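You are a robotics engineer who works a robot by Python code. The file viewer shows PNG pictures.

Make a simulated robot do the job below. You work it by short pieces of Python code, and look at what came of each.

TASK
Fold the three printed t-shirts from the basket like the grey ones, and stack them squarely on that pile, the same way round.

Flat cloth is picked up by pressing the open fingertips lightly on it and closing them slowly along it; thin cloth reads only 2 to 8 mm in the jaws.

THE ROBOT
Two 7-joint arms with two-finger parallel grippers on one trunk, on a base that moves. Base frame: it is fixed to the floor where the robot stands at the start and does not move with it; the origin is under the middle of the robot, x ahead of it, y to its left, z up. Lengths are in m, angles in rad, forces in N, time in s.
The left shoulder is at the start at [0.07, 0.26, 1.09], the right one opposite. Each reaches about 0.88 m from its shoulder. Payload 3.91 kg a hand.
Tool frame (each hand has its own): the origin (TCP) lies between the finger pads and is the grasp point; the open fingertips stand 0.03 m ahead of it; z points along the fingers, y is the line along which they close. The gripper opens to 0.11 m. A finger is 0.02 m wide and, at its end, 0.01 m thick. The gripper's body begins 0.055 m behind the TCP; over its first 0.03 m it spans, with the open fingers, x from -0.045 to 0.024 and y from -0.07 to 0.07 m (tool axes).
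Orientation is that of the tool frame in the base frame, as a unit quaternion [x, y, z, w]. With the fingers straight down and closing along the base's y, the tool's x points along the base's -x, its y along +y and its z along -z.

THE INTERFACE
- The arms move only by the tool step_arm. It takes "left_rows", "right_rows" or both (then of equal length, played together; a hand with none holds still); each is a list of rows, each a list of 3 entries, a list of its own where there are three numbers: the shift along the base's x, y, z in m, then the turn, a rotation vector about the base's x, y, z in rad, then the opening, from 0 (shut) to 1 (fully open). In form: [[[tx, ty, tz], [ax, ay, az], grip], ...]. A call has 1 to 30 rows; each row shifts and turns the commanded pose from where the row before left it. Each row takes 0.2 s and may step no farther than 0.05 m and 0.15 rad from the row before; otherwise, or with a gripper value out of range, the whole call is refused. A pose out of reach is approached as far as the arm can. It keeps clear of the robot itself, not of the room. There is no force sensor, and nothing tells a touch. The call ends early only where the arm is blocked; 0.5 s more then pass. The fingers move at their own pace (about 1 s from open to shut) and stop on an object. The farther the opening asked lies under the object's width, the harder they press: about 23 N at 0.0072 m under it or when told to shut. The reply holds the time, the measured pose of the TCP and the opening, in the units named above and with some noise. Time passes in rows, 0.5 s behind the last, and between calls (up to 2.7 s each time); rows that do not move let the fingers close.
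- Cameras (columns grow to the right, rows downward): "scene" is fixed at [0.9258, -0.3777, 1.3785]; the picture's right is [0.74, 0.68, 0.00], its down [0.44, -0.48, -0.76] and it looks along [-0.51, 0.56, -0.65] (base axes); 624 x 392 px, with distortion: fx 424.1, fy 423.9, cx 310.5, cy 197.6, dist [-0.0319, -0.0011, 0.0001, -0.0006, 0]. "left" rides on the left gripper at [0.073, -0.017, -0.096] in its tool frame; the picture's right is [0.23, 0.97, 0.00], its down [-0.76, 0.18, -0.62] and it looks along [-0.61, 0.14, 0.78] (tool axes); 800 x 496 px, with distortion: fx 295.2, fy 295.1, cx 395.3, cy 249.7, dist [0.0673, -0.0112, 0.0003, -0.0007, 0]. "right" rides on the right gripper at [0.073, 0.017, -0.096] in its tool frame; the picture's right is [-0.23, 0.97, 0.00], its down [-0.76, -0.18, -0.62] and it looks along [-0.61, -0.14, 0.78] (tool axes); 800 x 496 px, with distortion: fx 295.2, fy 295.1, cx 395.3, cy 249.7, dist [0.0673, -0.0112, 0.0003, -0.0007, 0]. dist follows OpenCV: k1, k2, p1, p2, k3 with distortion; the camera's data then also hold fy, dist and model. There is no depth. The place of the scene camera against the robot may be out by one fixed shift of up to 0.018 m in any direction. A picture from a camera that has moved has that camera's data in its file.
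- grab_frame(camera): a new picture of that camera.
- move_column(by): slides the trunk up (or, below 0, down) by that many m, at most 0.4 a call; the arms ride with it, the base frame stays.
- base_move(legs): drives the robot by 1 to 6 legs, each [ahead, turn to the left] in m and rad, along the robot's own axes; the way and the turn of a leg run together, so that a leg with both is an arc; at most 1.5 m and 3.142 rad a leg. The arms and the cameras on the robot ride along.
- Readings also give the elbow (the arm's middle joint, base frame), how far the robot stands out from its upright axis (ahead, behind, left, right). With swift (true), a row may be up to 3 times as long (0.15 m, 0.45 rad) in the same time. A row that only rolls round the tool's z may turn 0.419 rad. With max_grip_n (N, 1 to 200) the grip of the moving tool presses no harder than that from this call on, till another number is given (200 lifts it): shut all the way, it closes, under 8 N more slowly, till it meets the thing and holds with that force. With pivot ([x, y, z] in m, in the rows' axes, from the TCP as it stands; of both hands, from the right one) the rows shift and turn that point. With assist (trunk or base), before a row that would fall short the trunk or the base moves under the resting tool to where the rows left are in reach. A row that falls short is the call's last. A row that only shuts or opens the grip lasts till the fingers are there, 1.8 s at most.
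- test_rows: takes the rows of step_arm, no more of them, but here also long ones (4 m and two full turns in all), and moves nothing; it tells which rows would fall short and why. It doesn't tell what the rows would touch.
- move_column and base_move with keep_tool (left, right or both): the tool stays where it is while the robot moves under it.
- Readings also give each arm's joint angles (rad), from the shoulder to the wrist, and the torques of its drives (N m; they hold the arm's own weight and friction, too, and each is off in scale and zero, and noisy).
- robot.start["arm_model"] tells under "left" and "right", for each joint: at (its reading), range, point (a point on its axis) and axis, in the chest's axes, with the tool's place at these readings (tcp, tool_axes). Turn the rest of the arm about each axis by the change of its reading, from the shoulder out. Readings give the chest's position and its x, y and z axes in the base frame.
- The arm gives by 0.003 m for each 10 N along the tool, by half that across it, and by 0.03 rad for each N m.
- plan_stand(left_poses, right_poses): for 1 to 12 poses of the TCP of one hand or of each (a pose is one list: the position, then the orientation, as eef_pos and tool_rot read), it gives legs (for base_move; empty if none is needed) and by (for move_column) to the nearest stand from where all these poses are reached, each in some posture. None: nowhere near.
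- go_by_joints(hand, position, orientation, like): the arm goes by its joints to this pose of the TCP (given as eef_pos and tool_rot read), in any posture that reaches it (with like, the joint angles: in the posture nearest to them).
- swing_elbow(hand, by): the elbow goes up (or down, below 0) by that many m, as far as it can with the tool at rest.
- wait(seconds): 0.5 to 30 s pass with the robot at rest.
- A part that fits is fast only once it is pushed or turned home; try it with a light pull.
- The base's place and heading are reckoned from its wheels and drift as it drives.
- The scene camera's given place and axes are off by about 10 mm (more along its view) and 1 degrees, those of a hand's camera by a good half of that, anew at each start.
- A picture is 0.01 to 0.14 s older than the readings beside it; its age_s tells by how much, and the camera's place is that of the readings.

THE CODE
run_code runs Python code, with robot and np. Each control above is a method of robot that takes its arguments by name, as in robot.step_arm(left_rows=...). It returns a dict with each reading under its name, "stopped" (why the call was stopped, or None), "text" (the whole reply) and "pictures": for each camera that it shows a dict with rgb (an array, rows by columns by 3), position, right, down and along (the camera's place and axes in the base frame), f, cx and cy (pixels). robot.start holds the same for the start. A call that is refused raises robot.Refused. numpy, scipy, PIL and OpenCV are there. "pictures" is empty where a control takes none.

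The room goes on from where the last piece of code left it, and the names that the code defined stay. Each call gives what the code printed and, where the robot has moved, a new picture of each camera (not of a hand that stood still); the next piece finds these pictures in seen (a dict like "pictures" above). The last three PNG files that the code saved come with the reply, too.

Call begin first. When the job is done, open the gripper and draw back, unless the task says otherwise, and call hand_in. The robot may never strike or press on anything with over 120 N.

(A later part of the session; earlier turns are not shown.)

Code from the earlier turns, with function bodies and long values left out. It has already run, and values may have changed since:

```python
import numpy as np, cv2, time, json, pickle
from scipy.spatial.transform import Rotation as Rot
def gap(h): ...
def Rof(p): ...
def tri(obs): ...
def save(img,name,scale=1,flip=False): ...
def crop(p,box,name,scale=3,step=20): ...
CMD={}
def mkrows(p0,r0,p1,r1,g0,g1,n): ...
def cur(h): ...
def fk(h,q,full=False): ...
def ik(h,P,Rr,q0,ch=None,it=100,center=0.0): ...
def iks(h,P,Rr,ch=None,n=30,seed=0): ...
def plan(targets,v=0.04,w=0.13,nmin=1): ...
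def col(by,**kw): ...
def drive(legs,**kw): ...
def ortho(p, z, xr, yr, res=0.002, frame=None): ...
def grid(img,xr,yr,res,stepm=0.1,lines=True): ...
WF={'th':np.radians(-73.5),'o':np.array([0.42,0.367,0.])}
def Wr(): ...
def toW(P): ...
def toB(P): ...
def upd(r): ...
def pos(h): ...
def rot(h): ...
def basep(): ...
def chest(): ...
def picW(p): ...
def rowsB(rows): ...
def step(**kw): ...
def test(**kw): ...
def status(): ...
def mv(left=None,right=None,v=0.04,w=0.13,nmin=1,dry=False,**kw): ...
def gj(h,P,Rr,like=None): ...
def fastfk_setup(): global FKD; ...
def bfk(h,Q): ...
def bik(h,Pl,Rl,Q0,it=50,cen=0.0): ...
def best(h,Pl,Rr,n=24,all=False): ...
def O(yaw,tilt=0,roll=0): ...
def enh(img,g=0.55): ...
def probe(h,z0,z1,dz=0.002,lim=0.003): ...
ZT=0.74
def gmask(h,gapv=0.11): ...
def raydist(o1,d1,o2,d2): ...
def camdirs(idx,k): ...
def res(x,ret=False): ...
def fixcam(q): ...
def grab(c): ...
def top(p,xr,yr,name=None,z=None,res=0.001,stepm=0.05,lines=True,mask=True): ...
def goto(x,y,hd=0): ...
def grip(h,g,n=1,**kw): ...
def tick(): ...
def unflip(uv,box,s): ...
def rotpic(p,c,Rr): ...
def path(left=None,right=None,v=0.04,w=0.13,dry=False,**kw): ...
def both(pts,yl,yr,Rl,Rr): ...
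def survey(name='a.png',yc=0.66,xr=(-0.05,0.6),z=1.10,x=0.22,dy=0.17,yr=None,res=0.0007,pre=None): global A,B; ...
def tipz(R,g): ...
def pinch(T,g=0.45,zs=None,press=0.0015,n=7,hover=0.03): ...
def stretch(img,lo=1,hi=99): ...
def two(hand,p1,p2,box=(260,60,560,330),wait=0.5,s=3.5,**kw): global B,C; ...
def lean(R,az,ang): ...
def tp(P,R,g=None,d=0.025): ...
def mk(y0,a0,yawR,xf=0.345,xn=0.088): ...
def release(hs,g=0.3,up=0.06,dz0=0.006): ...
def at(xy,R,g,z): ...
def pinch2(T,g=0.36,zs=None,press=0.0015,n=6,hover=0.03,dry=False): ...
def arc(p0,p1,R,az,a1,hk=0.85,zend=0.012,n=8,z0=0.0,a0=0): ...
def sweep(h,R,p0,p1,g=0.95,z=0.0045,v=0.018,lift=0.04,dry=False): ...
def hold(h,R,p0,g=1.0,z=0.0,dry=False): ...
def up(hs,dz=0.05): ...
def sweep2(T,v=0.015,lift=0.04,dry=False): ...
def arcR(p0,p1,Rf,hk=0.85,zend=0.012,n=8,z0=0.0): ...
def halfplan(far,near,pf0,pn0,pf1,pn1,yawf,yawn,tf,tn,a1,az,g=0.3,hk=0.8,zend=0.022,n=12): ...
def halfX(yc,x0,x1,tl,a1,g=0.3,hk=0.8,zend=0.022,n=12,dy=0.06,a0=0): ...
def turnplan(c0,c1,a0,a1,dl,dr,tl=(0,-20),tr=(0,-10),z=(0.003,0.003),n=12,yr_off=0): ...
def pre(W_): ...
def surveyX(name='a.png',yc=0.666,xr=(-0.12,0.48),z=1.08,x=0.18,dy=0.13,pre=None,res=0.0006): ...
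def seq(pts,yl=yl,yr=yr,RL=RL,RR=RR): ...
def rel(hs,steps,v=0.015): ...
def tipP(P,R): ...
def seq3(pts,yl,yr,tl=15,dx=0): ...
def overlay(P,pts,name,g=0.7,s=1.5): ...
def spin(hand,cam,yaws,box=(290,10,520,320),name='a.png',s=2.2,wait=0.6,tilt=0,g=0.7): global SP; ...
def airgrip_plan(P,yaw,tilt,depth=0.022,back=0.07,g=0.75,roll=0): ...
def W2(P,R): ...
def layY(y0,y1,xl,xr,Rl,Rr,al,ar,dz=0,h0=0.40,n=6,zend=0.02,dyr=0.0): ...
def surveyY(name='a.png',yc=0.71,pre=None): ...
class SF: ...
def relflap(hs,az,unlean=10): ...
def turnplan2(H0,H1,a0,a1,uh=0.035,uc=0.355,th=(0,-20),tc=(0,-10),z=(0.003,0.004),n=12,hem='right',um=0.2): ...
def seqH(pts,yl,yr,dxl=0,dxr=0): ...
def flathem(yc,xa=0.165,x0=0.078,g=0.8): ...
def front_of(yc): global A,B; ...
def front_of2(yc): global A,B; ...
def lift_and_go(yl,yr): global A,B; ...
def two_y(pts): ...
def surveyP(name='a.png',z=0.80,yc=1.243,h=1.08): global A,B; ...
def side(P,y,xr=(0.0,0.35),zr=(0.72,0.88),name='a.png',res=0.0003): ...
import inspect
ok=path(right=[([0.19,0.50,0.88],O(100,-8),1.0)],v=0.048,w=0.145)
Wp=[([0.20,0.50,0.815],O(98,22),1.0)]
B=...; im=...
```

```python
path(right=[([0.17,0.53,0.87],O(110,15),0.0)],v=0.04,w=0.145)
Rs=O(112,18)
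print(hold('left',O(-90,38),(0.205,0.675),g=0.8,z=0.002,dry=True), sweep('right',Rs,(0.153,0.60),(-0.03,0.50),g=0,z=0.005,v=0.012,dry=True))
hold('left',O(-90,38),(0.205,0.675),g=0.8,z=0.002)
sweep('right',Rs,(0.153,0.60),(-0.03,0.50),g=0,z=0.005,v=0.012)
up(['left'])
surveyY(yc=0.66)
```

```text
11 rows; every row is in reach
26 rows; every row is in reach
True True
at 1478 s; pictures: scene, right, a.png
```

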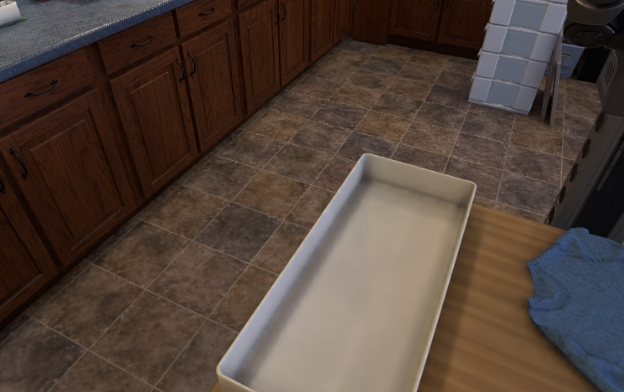

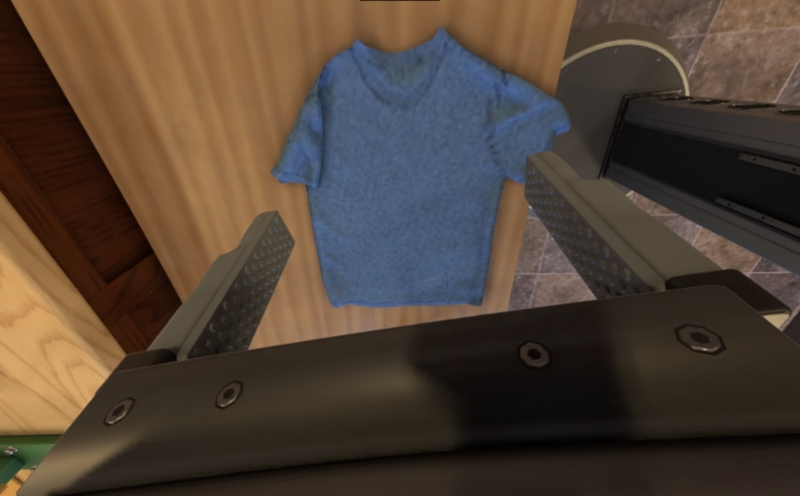

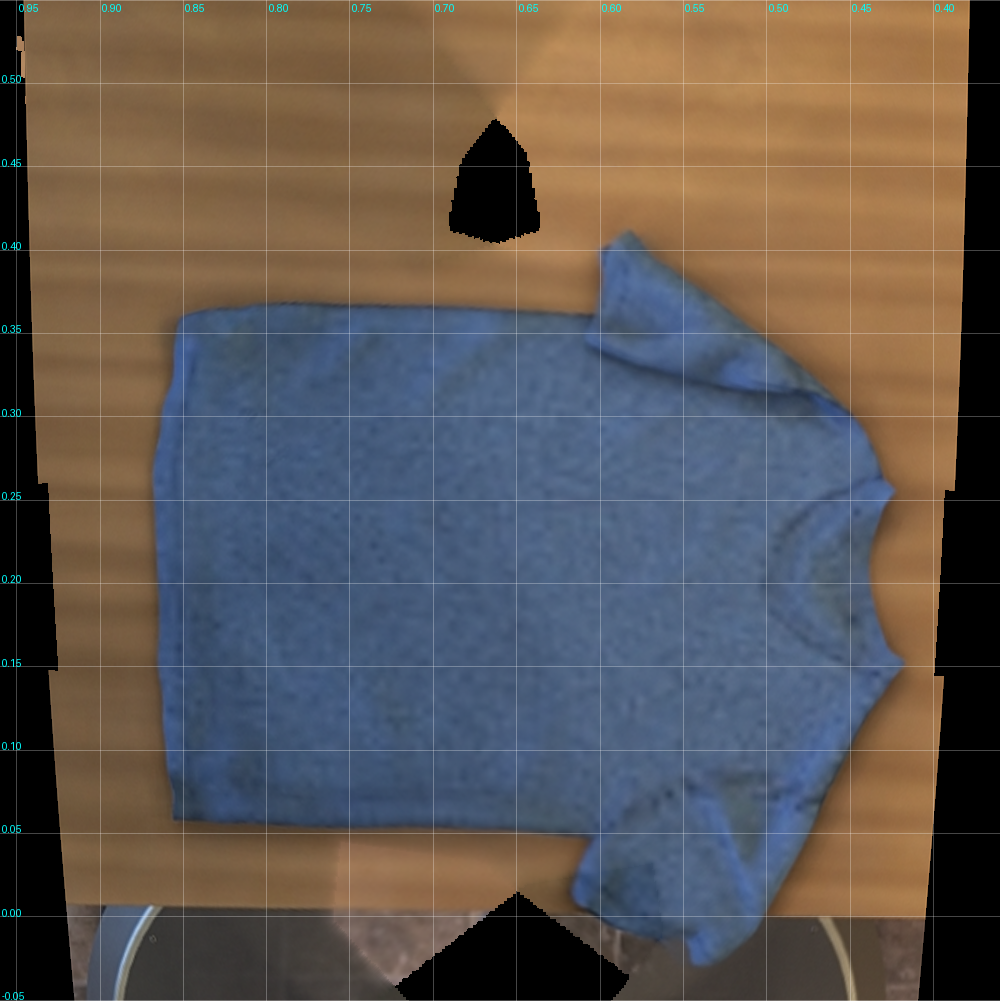

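```python
Rs=lean(O(80,12),0,28)
a=hold('left',O(-90,38),(0.235,0.68),g=0.8,z=0.002,dry=True); b=sweep('right',Rs,(0.305,0.592),(0.462,0.495),g=0,z=0.005,v=0.012,dry=True)
if a and b:
    hold('left',O(-90,38),(0.235,0.68),g=0.8,z=0.002)
    sweep('right',Rs,(0.305,0.592),(0.462,0.495),g=0,z=0.005,v=0.012)
    up(['left'])
    surveyY(yc=0.66)
```

```text
11 rows; every row is in reach
28 rows; every row is in reach
at 1490 s; pictures: scene, a.png
```

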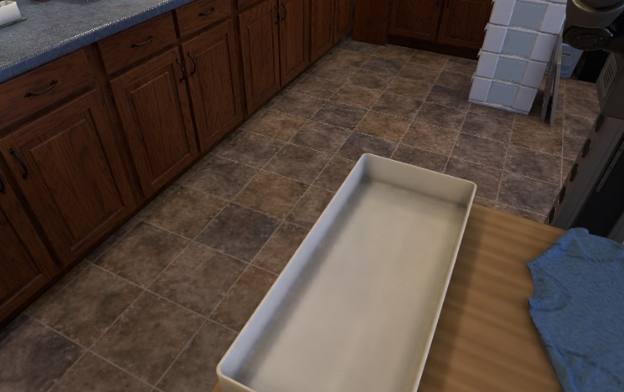

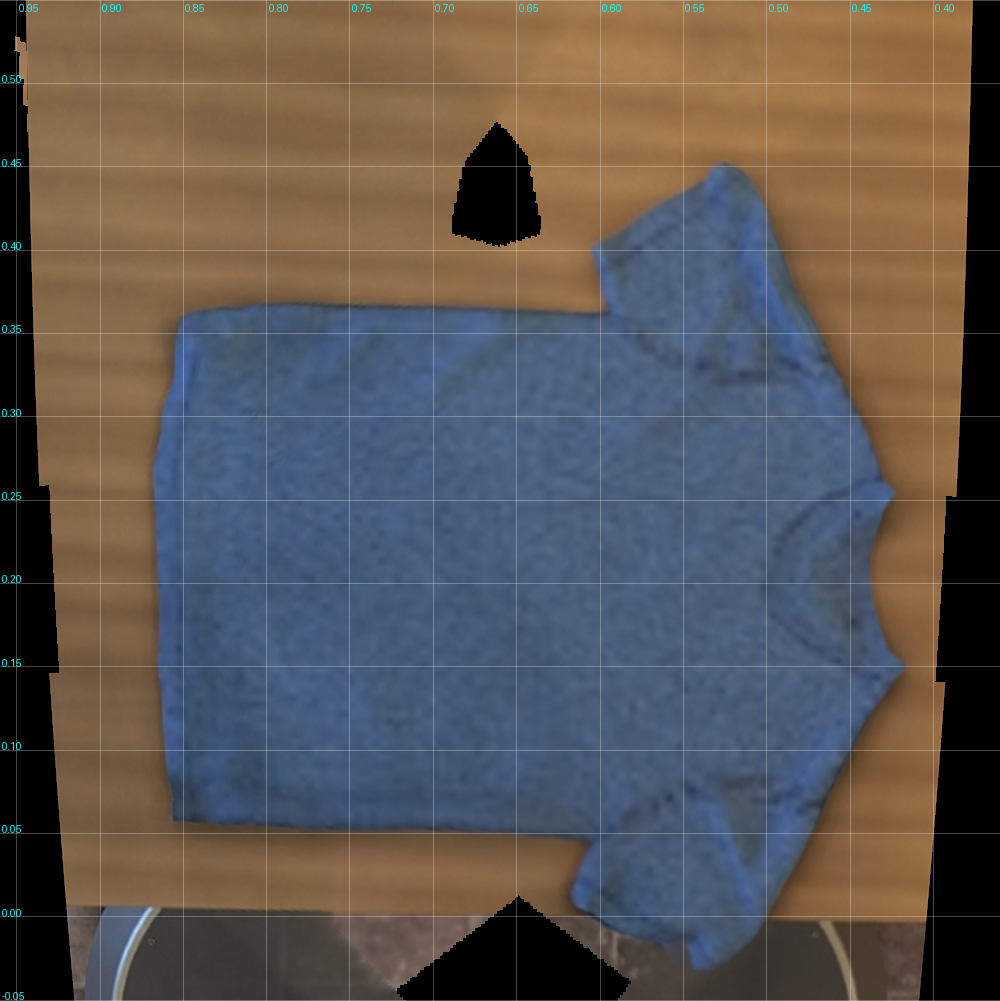

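```python
F=SF((0.2105,0.865),-91,+1)
print([m for m in dir(F) if not m.startswith('__')], callable(F), F.naz)
print(F(0.045,-0.12),F(0.345,-0.155),F(0.345,0.14),F(0.045,0.12))
```

```text
['H', 'az', 'inv', 'n', 'naz', 'u'] True -1
(np.float64(0.08973291829155527), np.float64(0.8221011424904363)) (np.float64(0.04950252702989655), np.float64(0.522757668168824)) (np.float64(0.34445759710103196), np.float64(0.5176092082698254)) (np.float64(0.3296963651290892), np.float64(0.8179125649454884))
at 1490 s; pictures: none, as the robot has not moved
```

```python
a_n=F.naz; RL=O(a_n-90,0); RR=O(a_n+90,0)
T={'left':(F(0.045,-0.120),RL,a_n+180),'right':(F(0.345,-0.155),RR,a_n+180)}
u_,d_=pinch2(T,g=0.29,dry=True)
Wl=arc(F(0.045,-0.120),F(0.045,-0.060),RL,a_n+180,28,hk=1.1,zend=0.012)
Wr=arc(F(0.345,-0.155),F(0.345,-0.026),RR,a_n+180,30,hk=1.0,zend=0.013)
ok=path(left=u_['left']+[(d_['left'],RL)]+Wl,right=u_['right']+[(d_['right'],RR)]+Wr,dry=True)
if ok:
    pinch2(T,g=0.29)
    save(np.hstack([enh(grab('left')['rgb'],0.7),enh(grab('right')['rgb'],0.7)]),'a.png')
```

```text
Traceback (most recent call last):
  File "code230", line 6, in <module>
    ok=path(left=u_['left']+[(d_['left'],RL)]+Wl,right=u_['right']+[(d_['right'],RR)]+Wr,dry=True)
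  File "code44", line 5, in path
    c={h:[np.array(cur(h)[0]),cur(h)[1],GR[h]] for h in W_}; rows={h:[] for h in W_}
                   ~~~^^^
TypeError: 'list' object is not callable
at 1490 s; pictures: none, as the robot has not moved
```

```python
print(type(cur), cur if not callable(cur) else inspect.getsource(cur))
for n in ['pos','rot','gap','Wp','Wr','Wl','WR','W2','step','test','mkrows','grab','enh','save']:
    print(n,type(globals().get(n)))
```

```text
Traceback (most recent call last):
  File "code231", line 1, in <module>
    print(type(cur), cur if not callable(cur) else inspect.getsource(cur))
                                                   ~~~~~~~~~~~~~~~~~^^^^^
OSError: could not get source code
at 1490 s; pictures: none, as the robot has not moved
```

```python
import dis
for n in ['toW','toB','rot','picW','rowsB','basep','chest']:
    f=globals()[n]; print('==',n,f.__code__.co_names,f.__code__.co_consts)
dis.dis(toW); dis.dis(rot); dis.dis(basep)
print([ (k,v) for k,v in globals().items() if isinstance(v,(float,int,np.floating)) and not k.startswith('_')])
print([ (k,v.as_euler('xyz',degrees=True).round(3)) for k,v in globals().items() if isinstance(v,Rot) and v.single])
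```

```text
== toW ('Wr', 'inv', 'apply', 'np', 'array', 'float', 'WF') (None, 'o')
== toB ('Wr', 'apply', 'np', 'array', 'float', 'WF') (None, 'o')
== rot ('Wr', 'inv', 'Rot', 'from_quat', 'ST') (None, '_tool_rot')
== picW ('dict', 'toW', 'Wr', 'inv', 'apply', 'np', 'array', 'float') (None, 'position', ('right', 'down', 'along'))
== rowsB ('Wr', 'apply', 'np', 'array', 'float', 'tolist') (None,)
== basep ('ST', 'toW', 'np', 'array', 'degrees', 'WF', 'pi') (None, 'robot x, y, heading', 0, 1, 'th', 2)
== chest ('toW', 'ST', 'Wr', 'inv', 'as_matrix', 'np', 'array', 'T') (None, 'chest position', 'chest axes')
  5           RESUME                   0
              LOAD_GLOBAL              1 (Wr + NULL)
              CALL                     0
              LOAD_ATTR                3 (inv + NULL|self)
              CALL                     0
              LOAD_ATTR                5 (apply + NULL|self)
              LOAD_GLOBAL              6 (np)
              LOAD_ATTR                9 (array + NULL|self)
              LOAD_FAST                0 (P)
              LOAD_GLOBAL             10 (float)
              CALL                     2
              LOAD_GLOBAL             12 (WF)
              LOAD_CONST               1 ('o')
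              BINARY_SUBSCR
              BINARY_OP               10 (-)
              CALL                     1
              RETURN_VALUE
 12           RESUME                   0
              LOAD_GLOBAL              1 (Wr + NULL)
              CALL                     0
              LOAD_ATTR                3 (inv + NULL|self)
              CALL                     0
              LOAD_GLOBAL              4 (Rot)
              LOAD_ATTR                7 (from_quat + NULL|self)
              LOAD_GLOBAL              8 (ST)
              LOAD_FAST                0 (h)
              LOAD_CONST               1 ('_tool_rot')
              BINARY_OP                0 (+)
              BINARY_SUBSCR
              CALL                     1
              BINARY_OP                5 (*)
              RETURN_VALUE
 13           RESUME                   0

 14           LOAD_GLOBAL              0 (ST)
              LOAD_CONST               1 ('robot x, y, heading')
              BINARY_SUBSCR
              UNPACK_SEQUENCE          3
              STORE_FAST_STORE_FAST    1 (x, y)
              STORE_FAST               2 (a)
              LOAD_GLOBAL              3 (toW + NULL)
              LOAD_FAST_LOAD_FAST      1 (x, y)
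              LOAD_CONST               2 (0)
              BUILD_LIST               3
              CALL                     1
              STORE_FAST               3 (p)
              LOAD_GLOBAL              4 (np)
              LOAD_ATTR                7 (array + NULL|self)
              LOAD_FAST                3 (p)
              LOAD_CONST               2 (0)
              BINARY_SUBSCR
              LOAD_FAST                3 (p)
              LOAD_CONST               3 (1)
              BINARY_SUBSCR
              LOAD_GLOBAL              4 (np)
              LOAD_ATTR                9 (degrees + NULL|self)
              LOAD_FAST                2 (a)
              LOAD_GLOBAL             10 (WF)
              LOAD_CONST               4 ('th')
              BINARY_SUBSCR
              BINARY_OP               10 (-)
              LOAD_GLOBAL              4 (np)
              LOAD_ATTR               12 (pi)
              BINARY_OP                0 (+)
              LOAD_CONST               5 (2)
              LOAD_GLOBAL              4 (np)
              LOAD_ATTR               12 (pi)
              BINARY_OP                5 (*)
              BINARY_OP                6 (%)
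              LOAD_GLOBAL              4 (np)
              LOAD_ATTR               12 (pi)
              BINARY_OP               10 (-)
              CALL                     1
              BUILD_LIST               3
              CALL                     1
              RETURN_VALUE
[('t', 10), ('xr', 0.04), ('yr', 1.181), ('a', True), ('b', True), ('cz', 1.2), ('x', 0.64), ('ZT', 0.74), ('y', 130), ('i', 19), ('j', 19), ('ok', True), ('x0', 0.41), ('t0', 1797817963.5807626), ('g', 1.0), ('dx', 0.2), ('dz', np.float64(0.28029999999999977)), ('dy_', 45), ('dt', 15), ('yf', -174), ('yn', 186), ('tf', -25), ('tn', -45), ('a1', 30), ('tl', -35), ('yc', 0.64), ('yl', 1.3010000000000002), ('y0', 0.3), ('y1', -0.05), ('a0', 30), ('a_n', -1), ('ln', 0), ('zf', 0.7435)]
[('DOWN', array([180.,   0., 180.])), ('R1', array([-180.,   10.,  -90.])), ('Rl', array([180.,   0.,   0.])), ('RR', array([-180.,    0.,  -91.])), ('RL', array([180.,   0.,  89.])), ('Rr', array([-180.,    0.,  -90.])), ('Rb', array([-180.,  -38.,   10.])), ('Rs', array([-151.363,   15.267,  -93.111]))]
at 1490 s; pictures: none, as the robot has not moved
```

```python
def Wr(): return Rot.from_rotvec([0,0,WF['th']])
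print(WF); status()
print(CMD.keys(), [(rot(h)*CMD[h][1].inv()).magnitude() for h in CMD],[pos(h)-CMD[h][0] for h in CMD])
```

```text
{'th': np.float64(-1.2828170002158321), 'o': array([0.42 , 0.367, 0.   ])}
left [0.1999 0.8108 1.0998] z [ 0.02  0.13 -0.99] y [ 0.99 -0.17 -0.  ] gap 0.1101 q [ 2.42  0.05 -2.22  1.48 -1.25  0.84  1.04] elb [-0.01  0.93  1.38]
right [0.197  0.5119 1.1002] z [ 0.02 -0.13 -0.99] y [-0.98 -0.17 -0.  ] gap 0.1099 q [ 2.44  0.18 -2.22  1.58 -1.29  0.78  1.04] elb [-0.    0.38  1.39]
base [-0.3372  0.6768  1.3073] chest z 1.1089 t 1489.9 stopped None
dict_keys(['left', 'right']) [0.00972225876975431, 0.005838636380753157] [array([-0.0001,  0.0008, -0.0002]), array([-0.003 ,  0.0019,  0.0002])]
at 1490 s; pictures: none, as the robot has not moved
```

```python
AL=arc(F(0.045,-0.120),F(0.045,-0.060),RL,a_n+180,28,hk=1.1,zend=0.012)
AR=arc(F(0.345,-0.155),F(0.345,-0.026),RR,a_n+180,30,hk=1.0,zend=0.013)
ok=path(left=u_['left']+[(d_['left'],RL)]+AL,right=u_['right']+[(d_['right'],RR)]+AR,dry=True)
if ok:
    pinch2(T,g=0.29)
    save(np.hstack([enh(grab('left')['rgb'],0.7),enh(grab('right')['rgb'],0.7)]),'a.png')
```

```text
19 rows; every row is in reach
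  off left [-0.0011  0.0038  0.0054] 0.006
{'left': array([-0.0011,  0.0038,  0.0054]), 'right': array([-0.0008,  0.0024,  0.0045])}
gap {'left': 0.0058, 'right': 0.0021}
at 1496 s; pictures: scene, right, left, a.png
```

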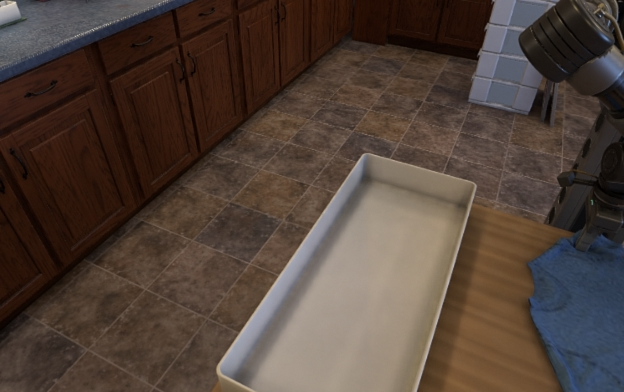

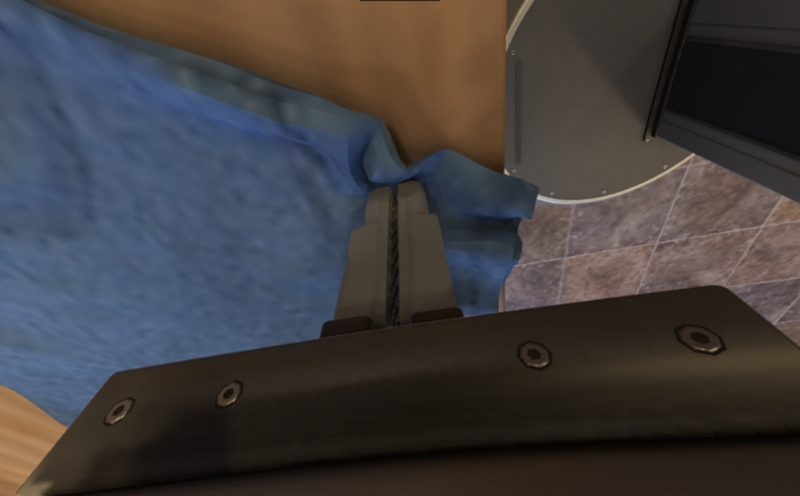

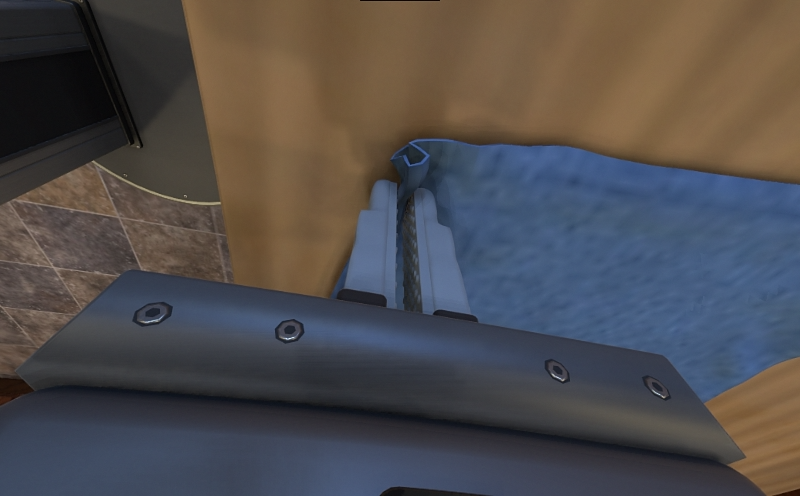

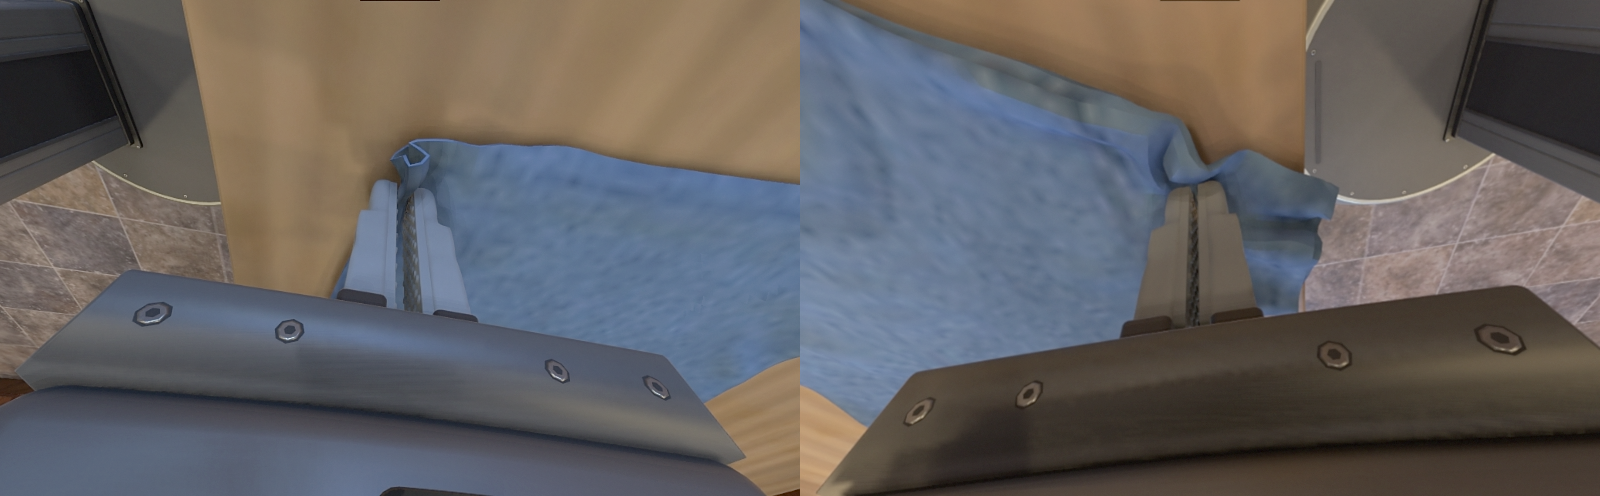

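```python
path(left=AL[:4],right=AR[:4],v=0.015)
print(gap('left'),gap('right'))
im1=np.hstack([enh(grab('left')['rgb'],0.7),enh(grab('right')['rgb'],0.7)])
path(left=AL[4:],right=AR[4:],v=0.015)
print(gap('left'),gap('right'))
save(np.vstack([im1,np.hstack([enh(grab('left')['rgb'],0.7),enh(grab('right')['rgb'],0.7)])]),'b.png',0.8)
relflap(['left','right'],a_n,16)
surveyY(yc=0.66)
```

```text
0.0027 0.0021
0.0026 0.0021
at 1505 s; pictures: scene, right, left, b.png, a.png
```

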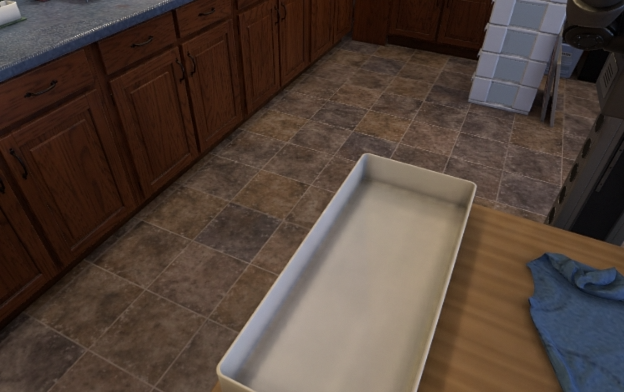

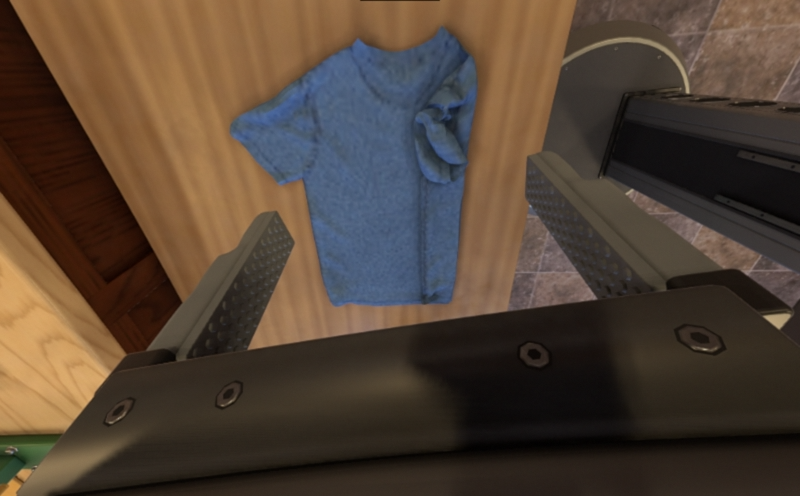

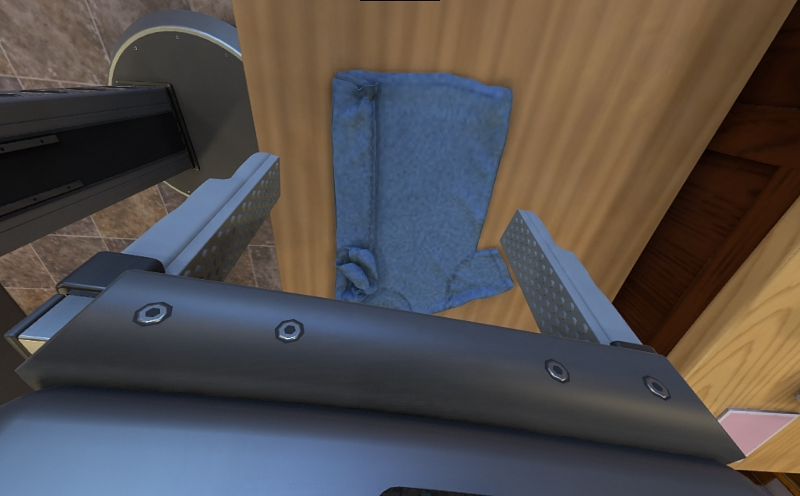

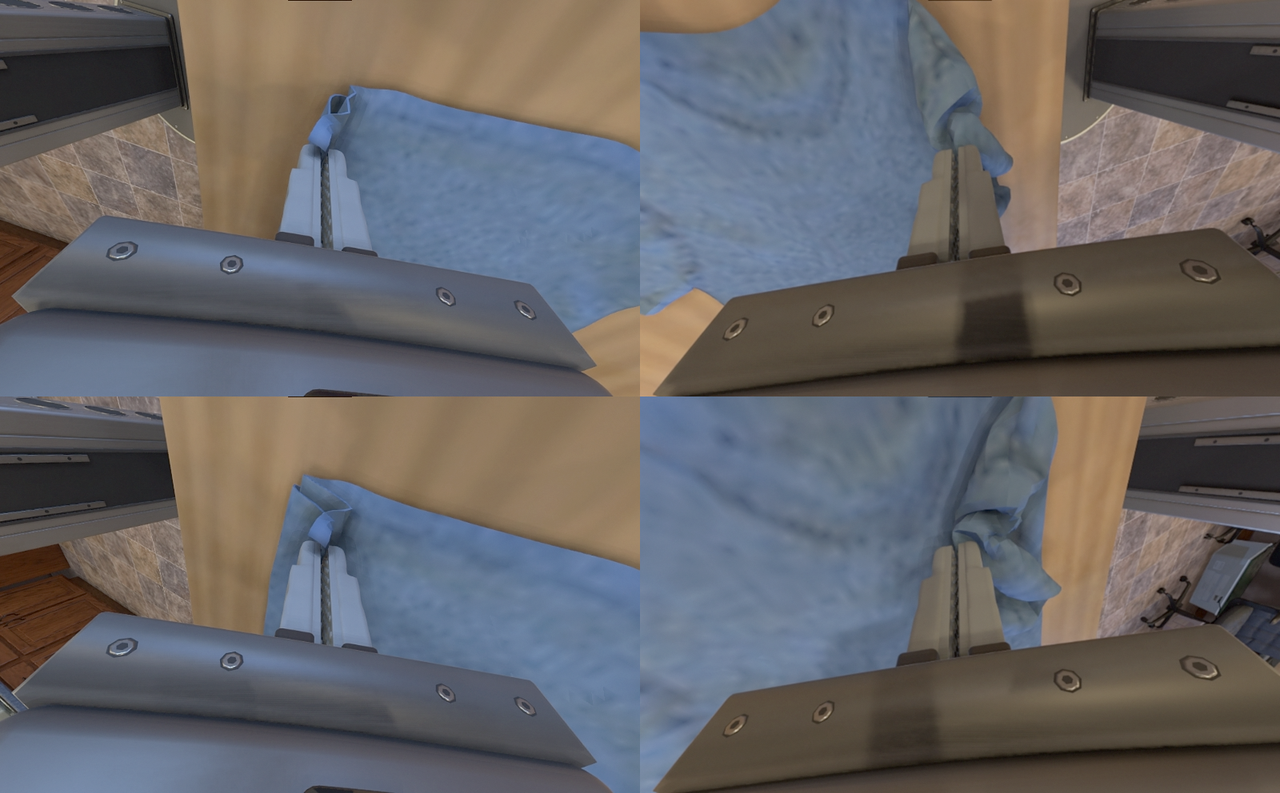

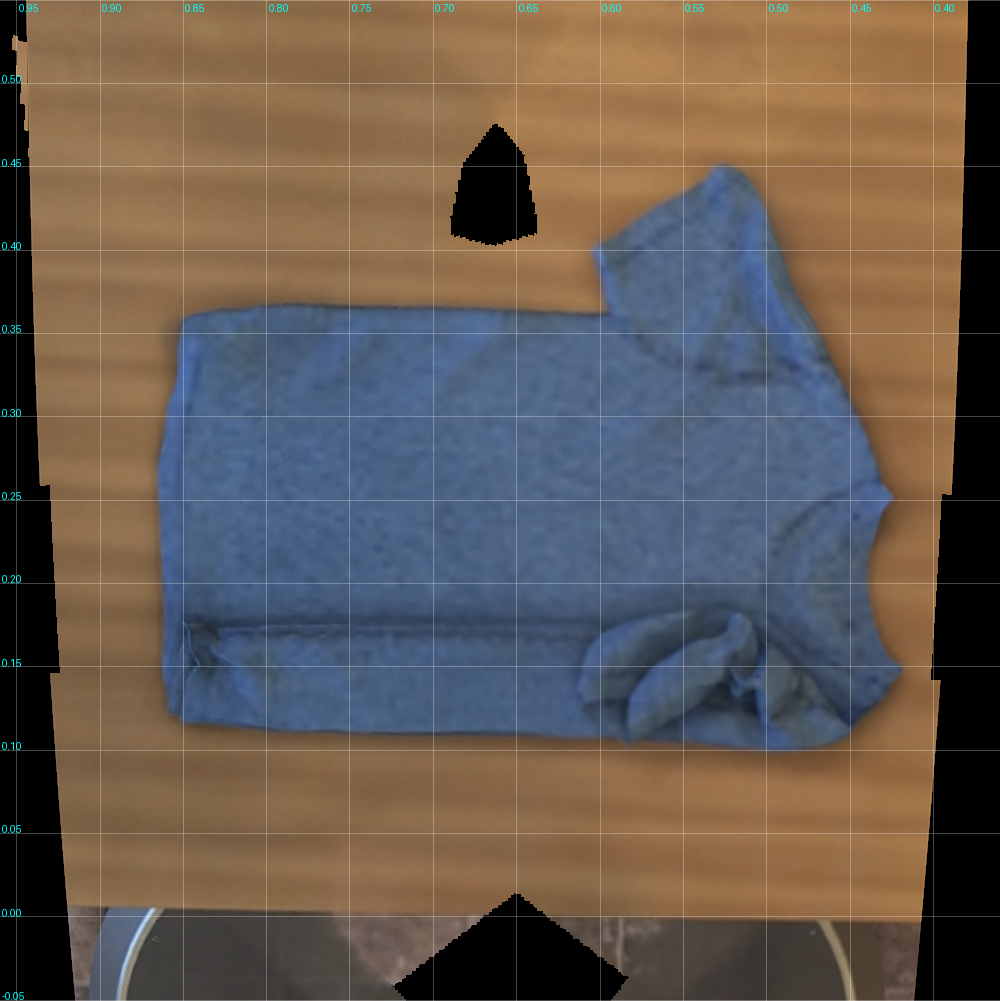

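```python
path(left=[([0.15,0.66,0.90],O(-100,0),1.0)],right=[([0.15,0.47,0.90],O(100,0),1.0)],v=0.048,w=0.145)
A=grab('left');B=grab('right')
save(np.hstack([enh(A['rgb'],0.7)[0:340,150:650],enh(B['rgb'],0.7)[0:340,150:650]]),'b.png',1.6)
top(B,(0.07,0.27),(0.42,0.65),'a.png',res=0.00025,z=ZT+0.012,stepm=0.02,lines=False);
```

```text
at 1507 s; pictures: scene, right, left, b.png, a.png
```

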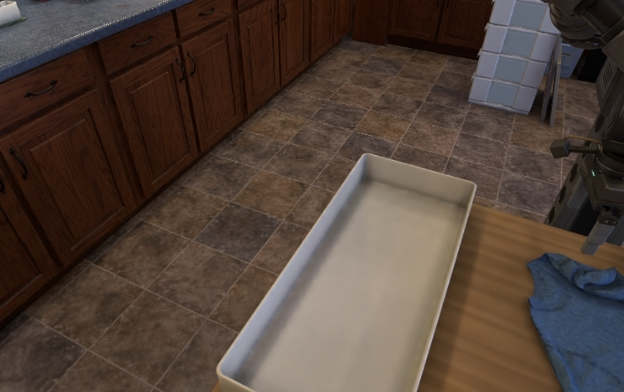

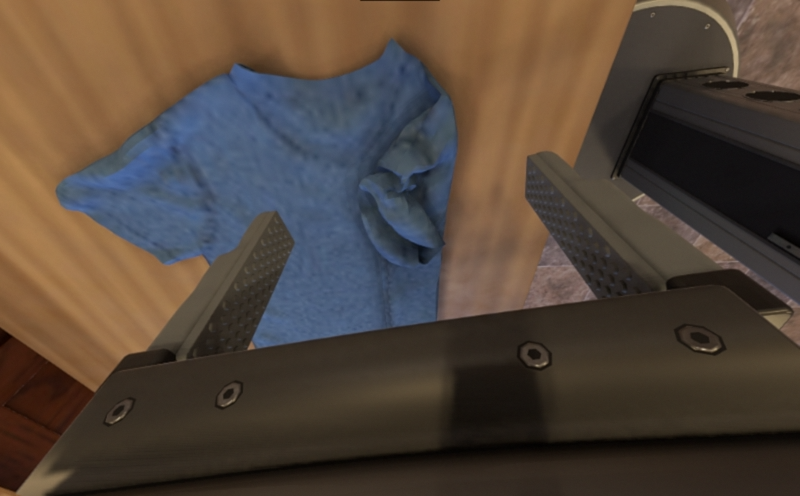

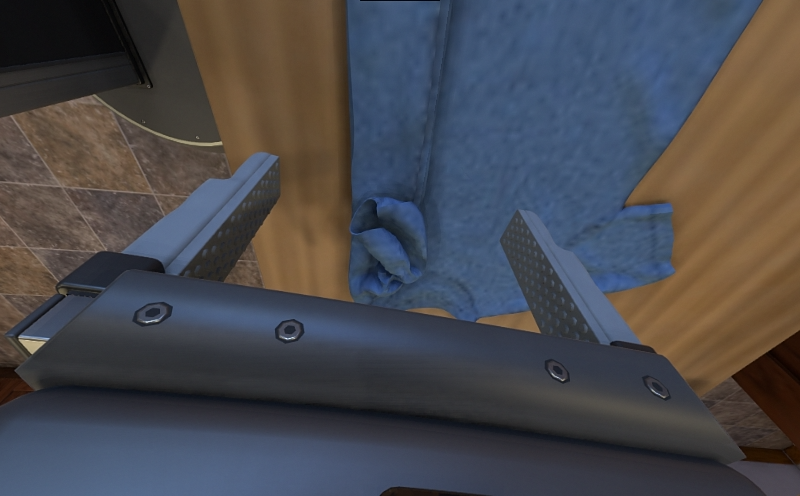

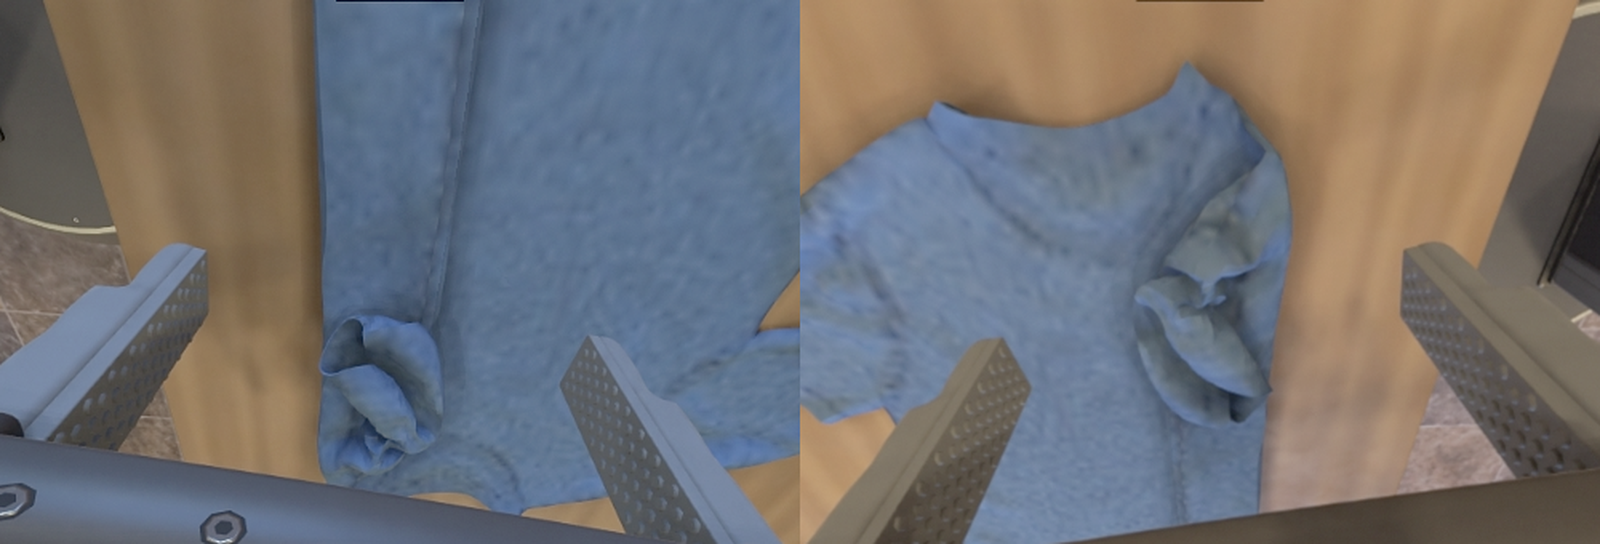

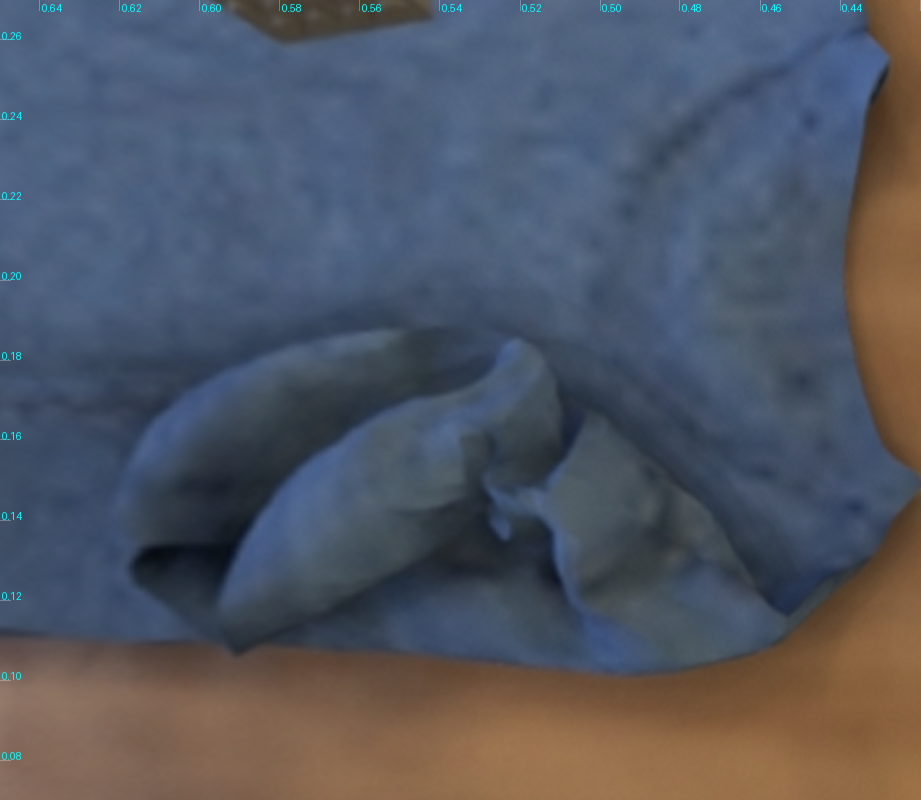

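```python
Rs=O(95,18)
a=hold('left',O(-90,38),(0.215,0.665),g=0.5,z=0.002,dry=True); b=sweep('right',Rs,(0.098,0.555),(0.295,0.545),g=0,z=0.012,v=0.012,dry=True)
if a and b:
    hold('left',O(-90,38),(0.215,0.665),g=0.5,z=0.002)
    sweep('right',Rs,(0.098,0.555),(0.295,0.545),g=0,z=0.012,v=0.012)
    up(['left'])
    surveyY(yc=0.66)
```

```text
9 rows; every row is in reach
26 rows; every row is in reach
at 1518 s; pictures: scene, right, left, a.png
```

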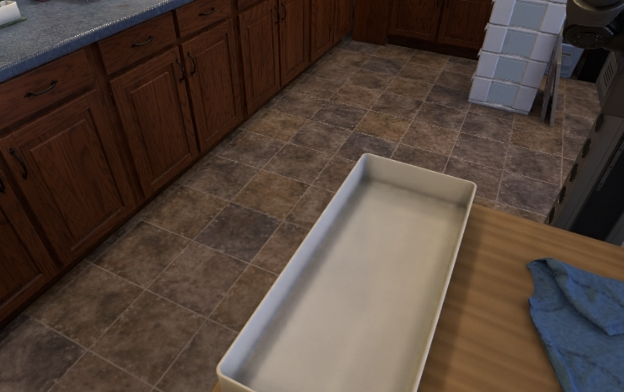

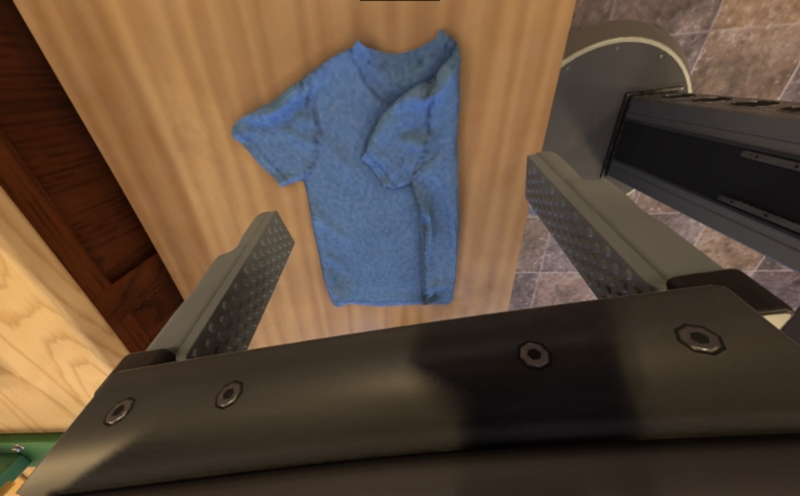

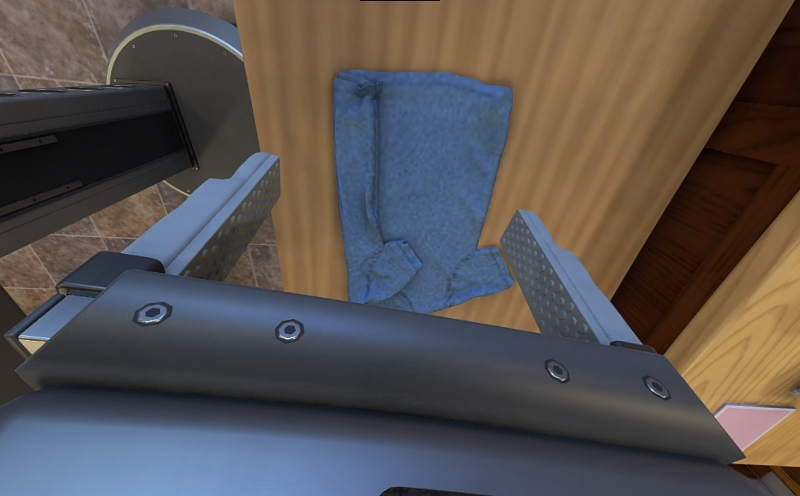

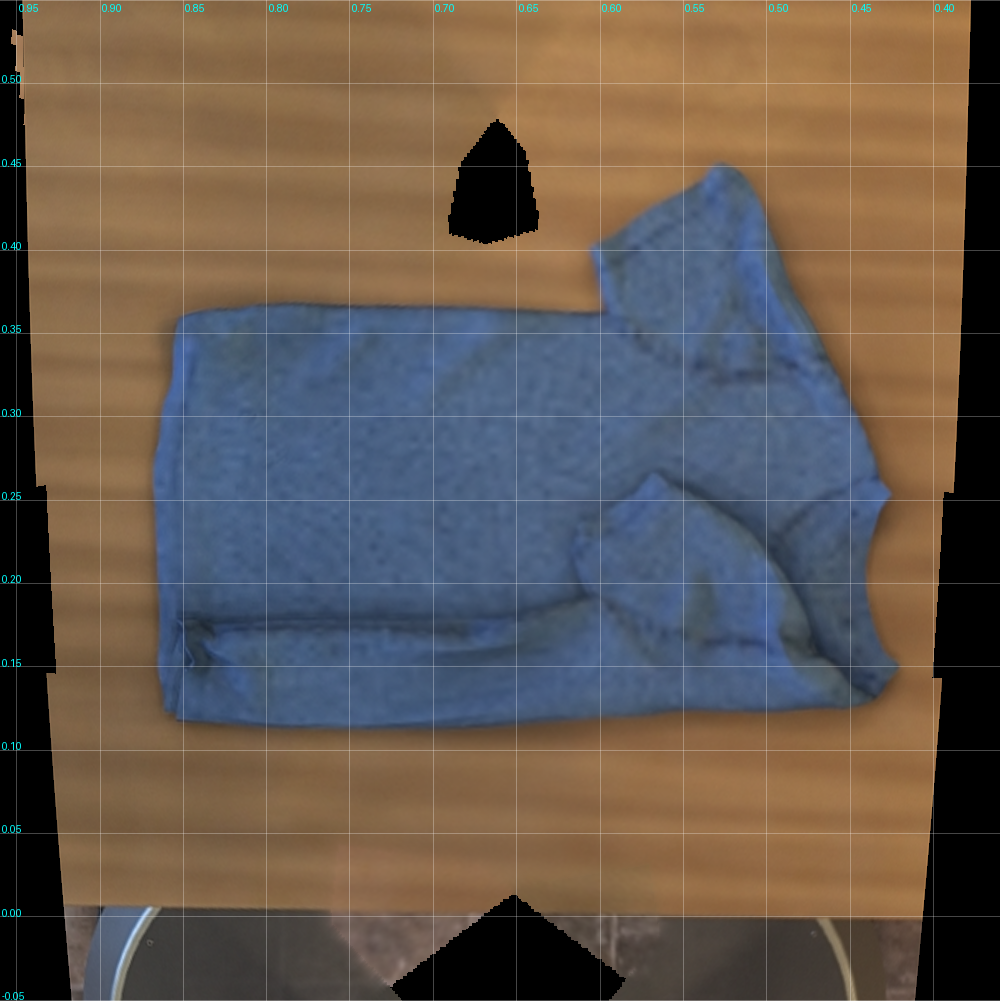

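```python
path(left=[([0.16,0.82,0.86],O(-100,0),1.0)],v=0.048,w=0.145)
A=grab('left')
save(enh(A['rgb'],0.7)[0:340,150:650],'b.png',2.2)
```

```text
at 1520 s; pictures: scene, left, b.png
```

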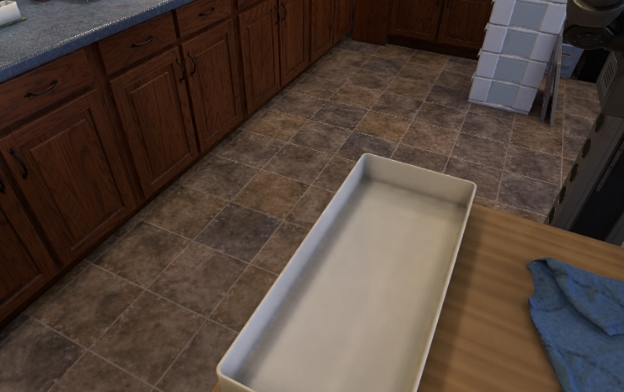

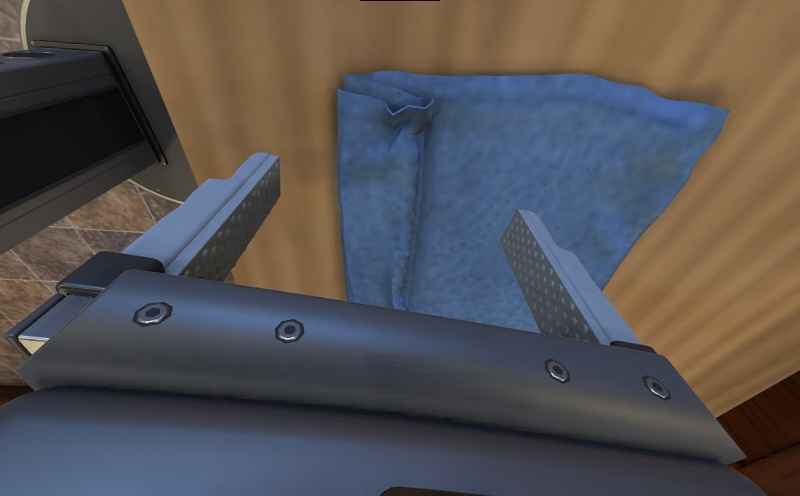

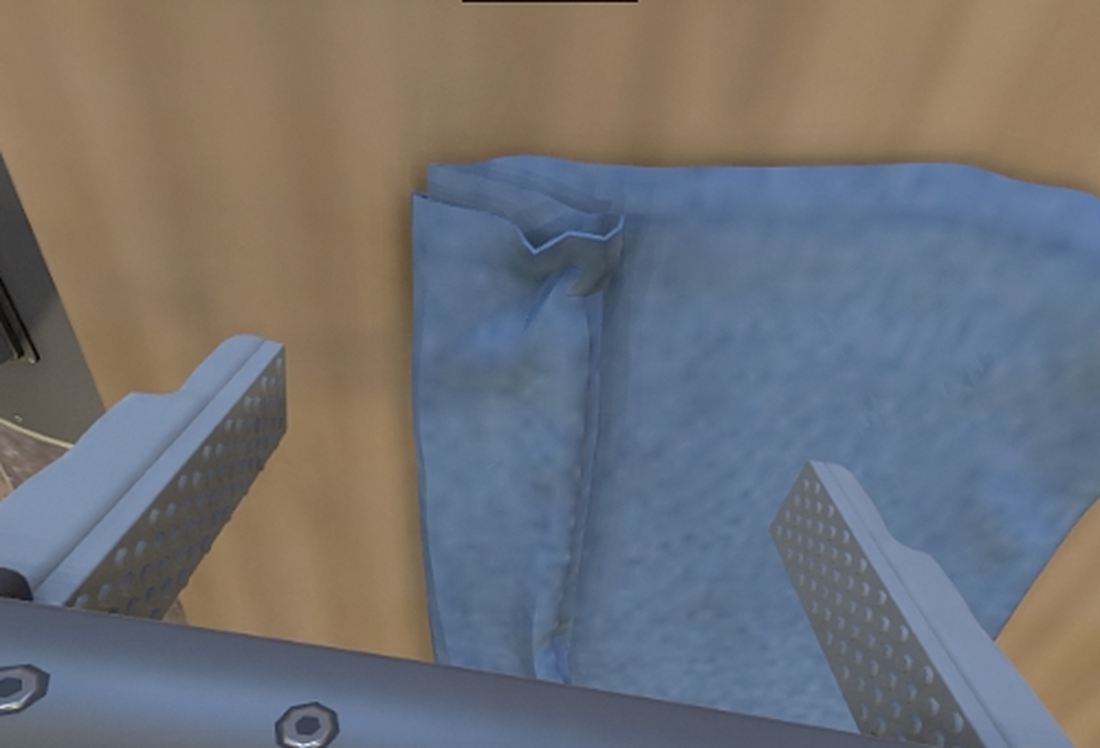

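```python
Rs=O(-85,18)
a=hold('right',O(90,38),(0.215,0.725),g=0.4,z=0.002,dry=True); b=sweep('left',Rs,(0.135,0.812),(0.205,0.858),g=0,z=0.009,v=0.01,dry=True)
if a and b:
    path(left=[([0.14,0.84,0.86],Rs,0.0)],v=0.04)
    hold('right',O(90,38),(0.215,0.725),g=0.4,z=0.002)
    sweep('left',Rs,(0.135,0.812),(0.205,0.858),g=0,z=0.009,v=0.01)
    up(['right'])
    surveyY(yc=0.66)
```

```text
11 rows; every row is in reach
18 rows; every row is in reach
at 1531 s; pictures: scene, left, a.png
```

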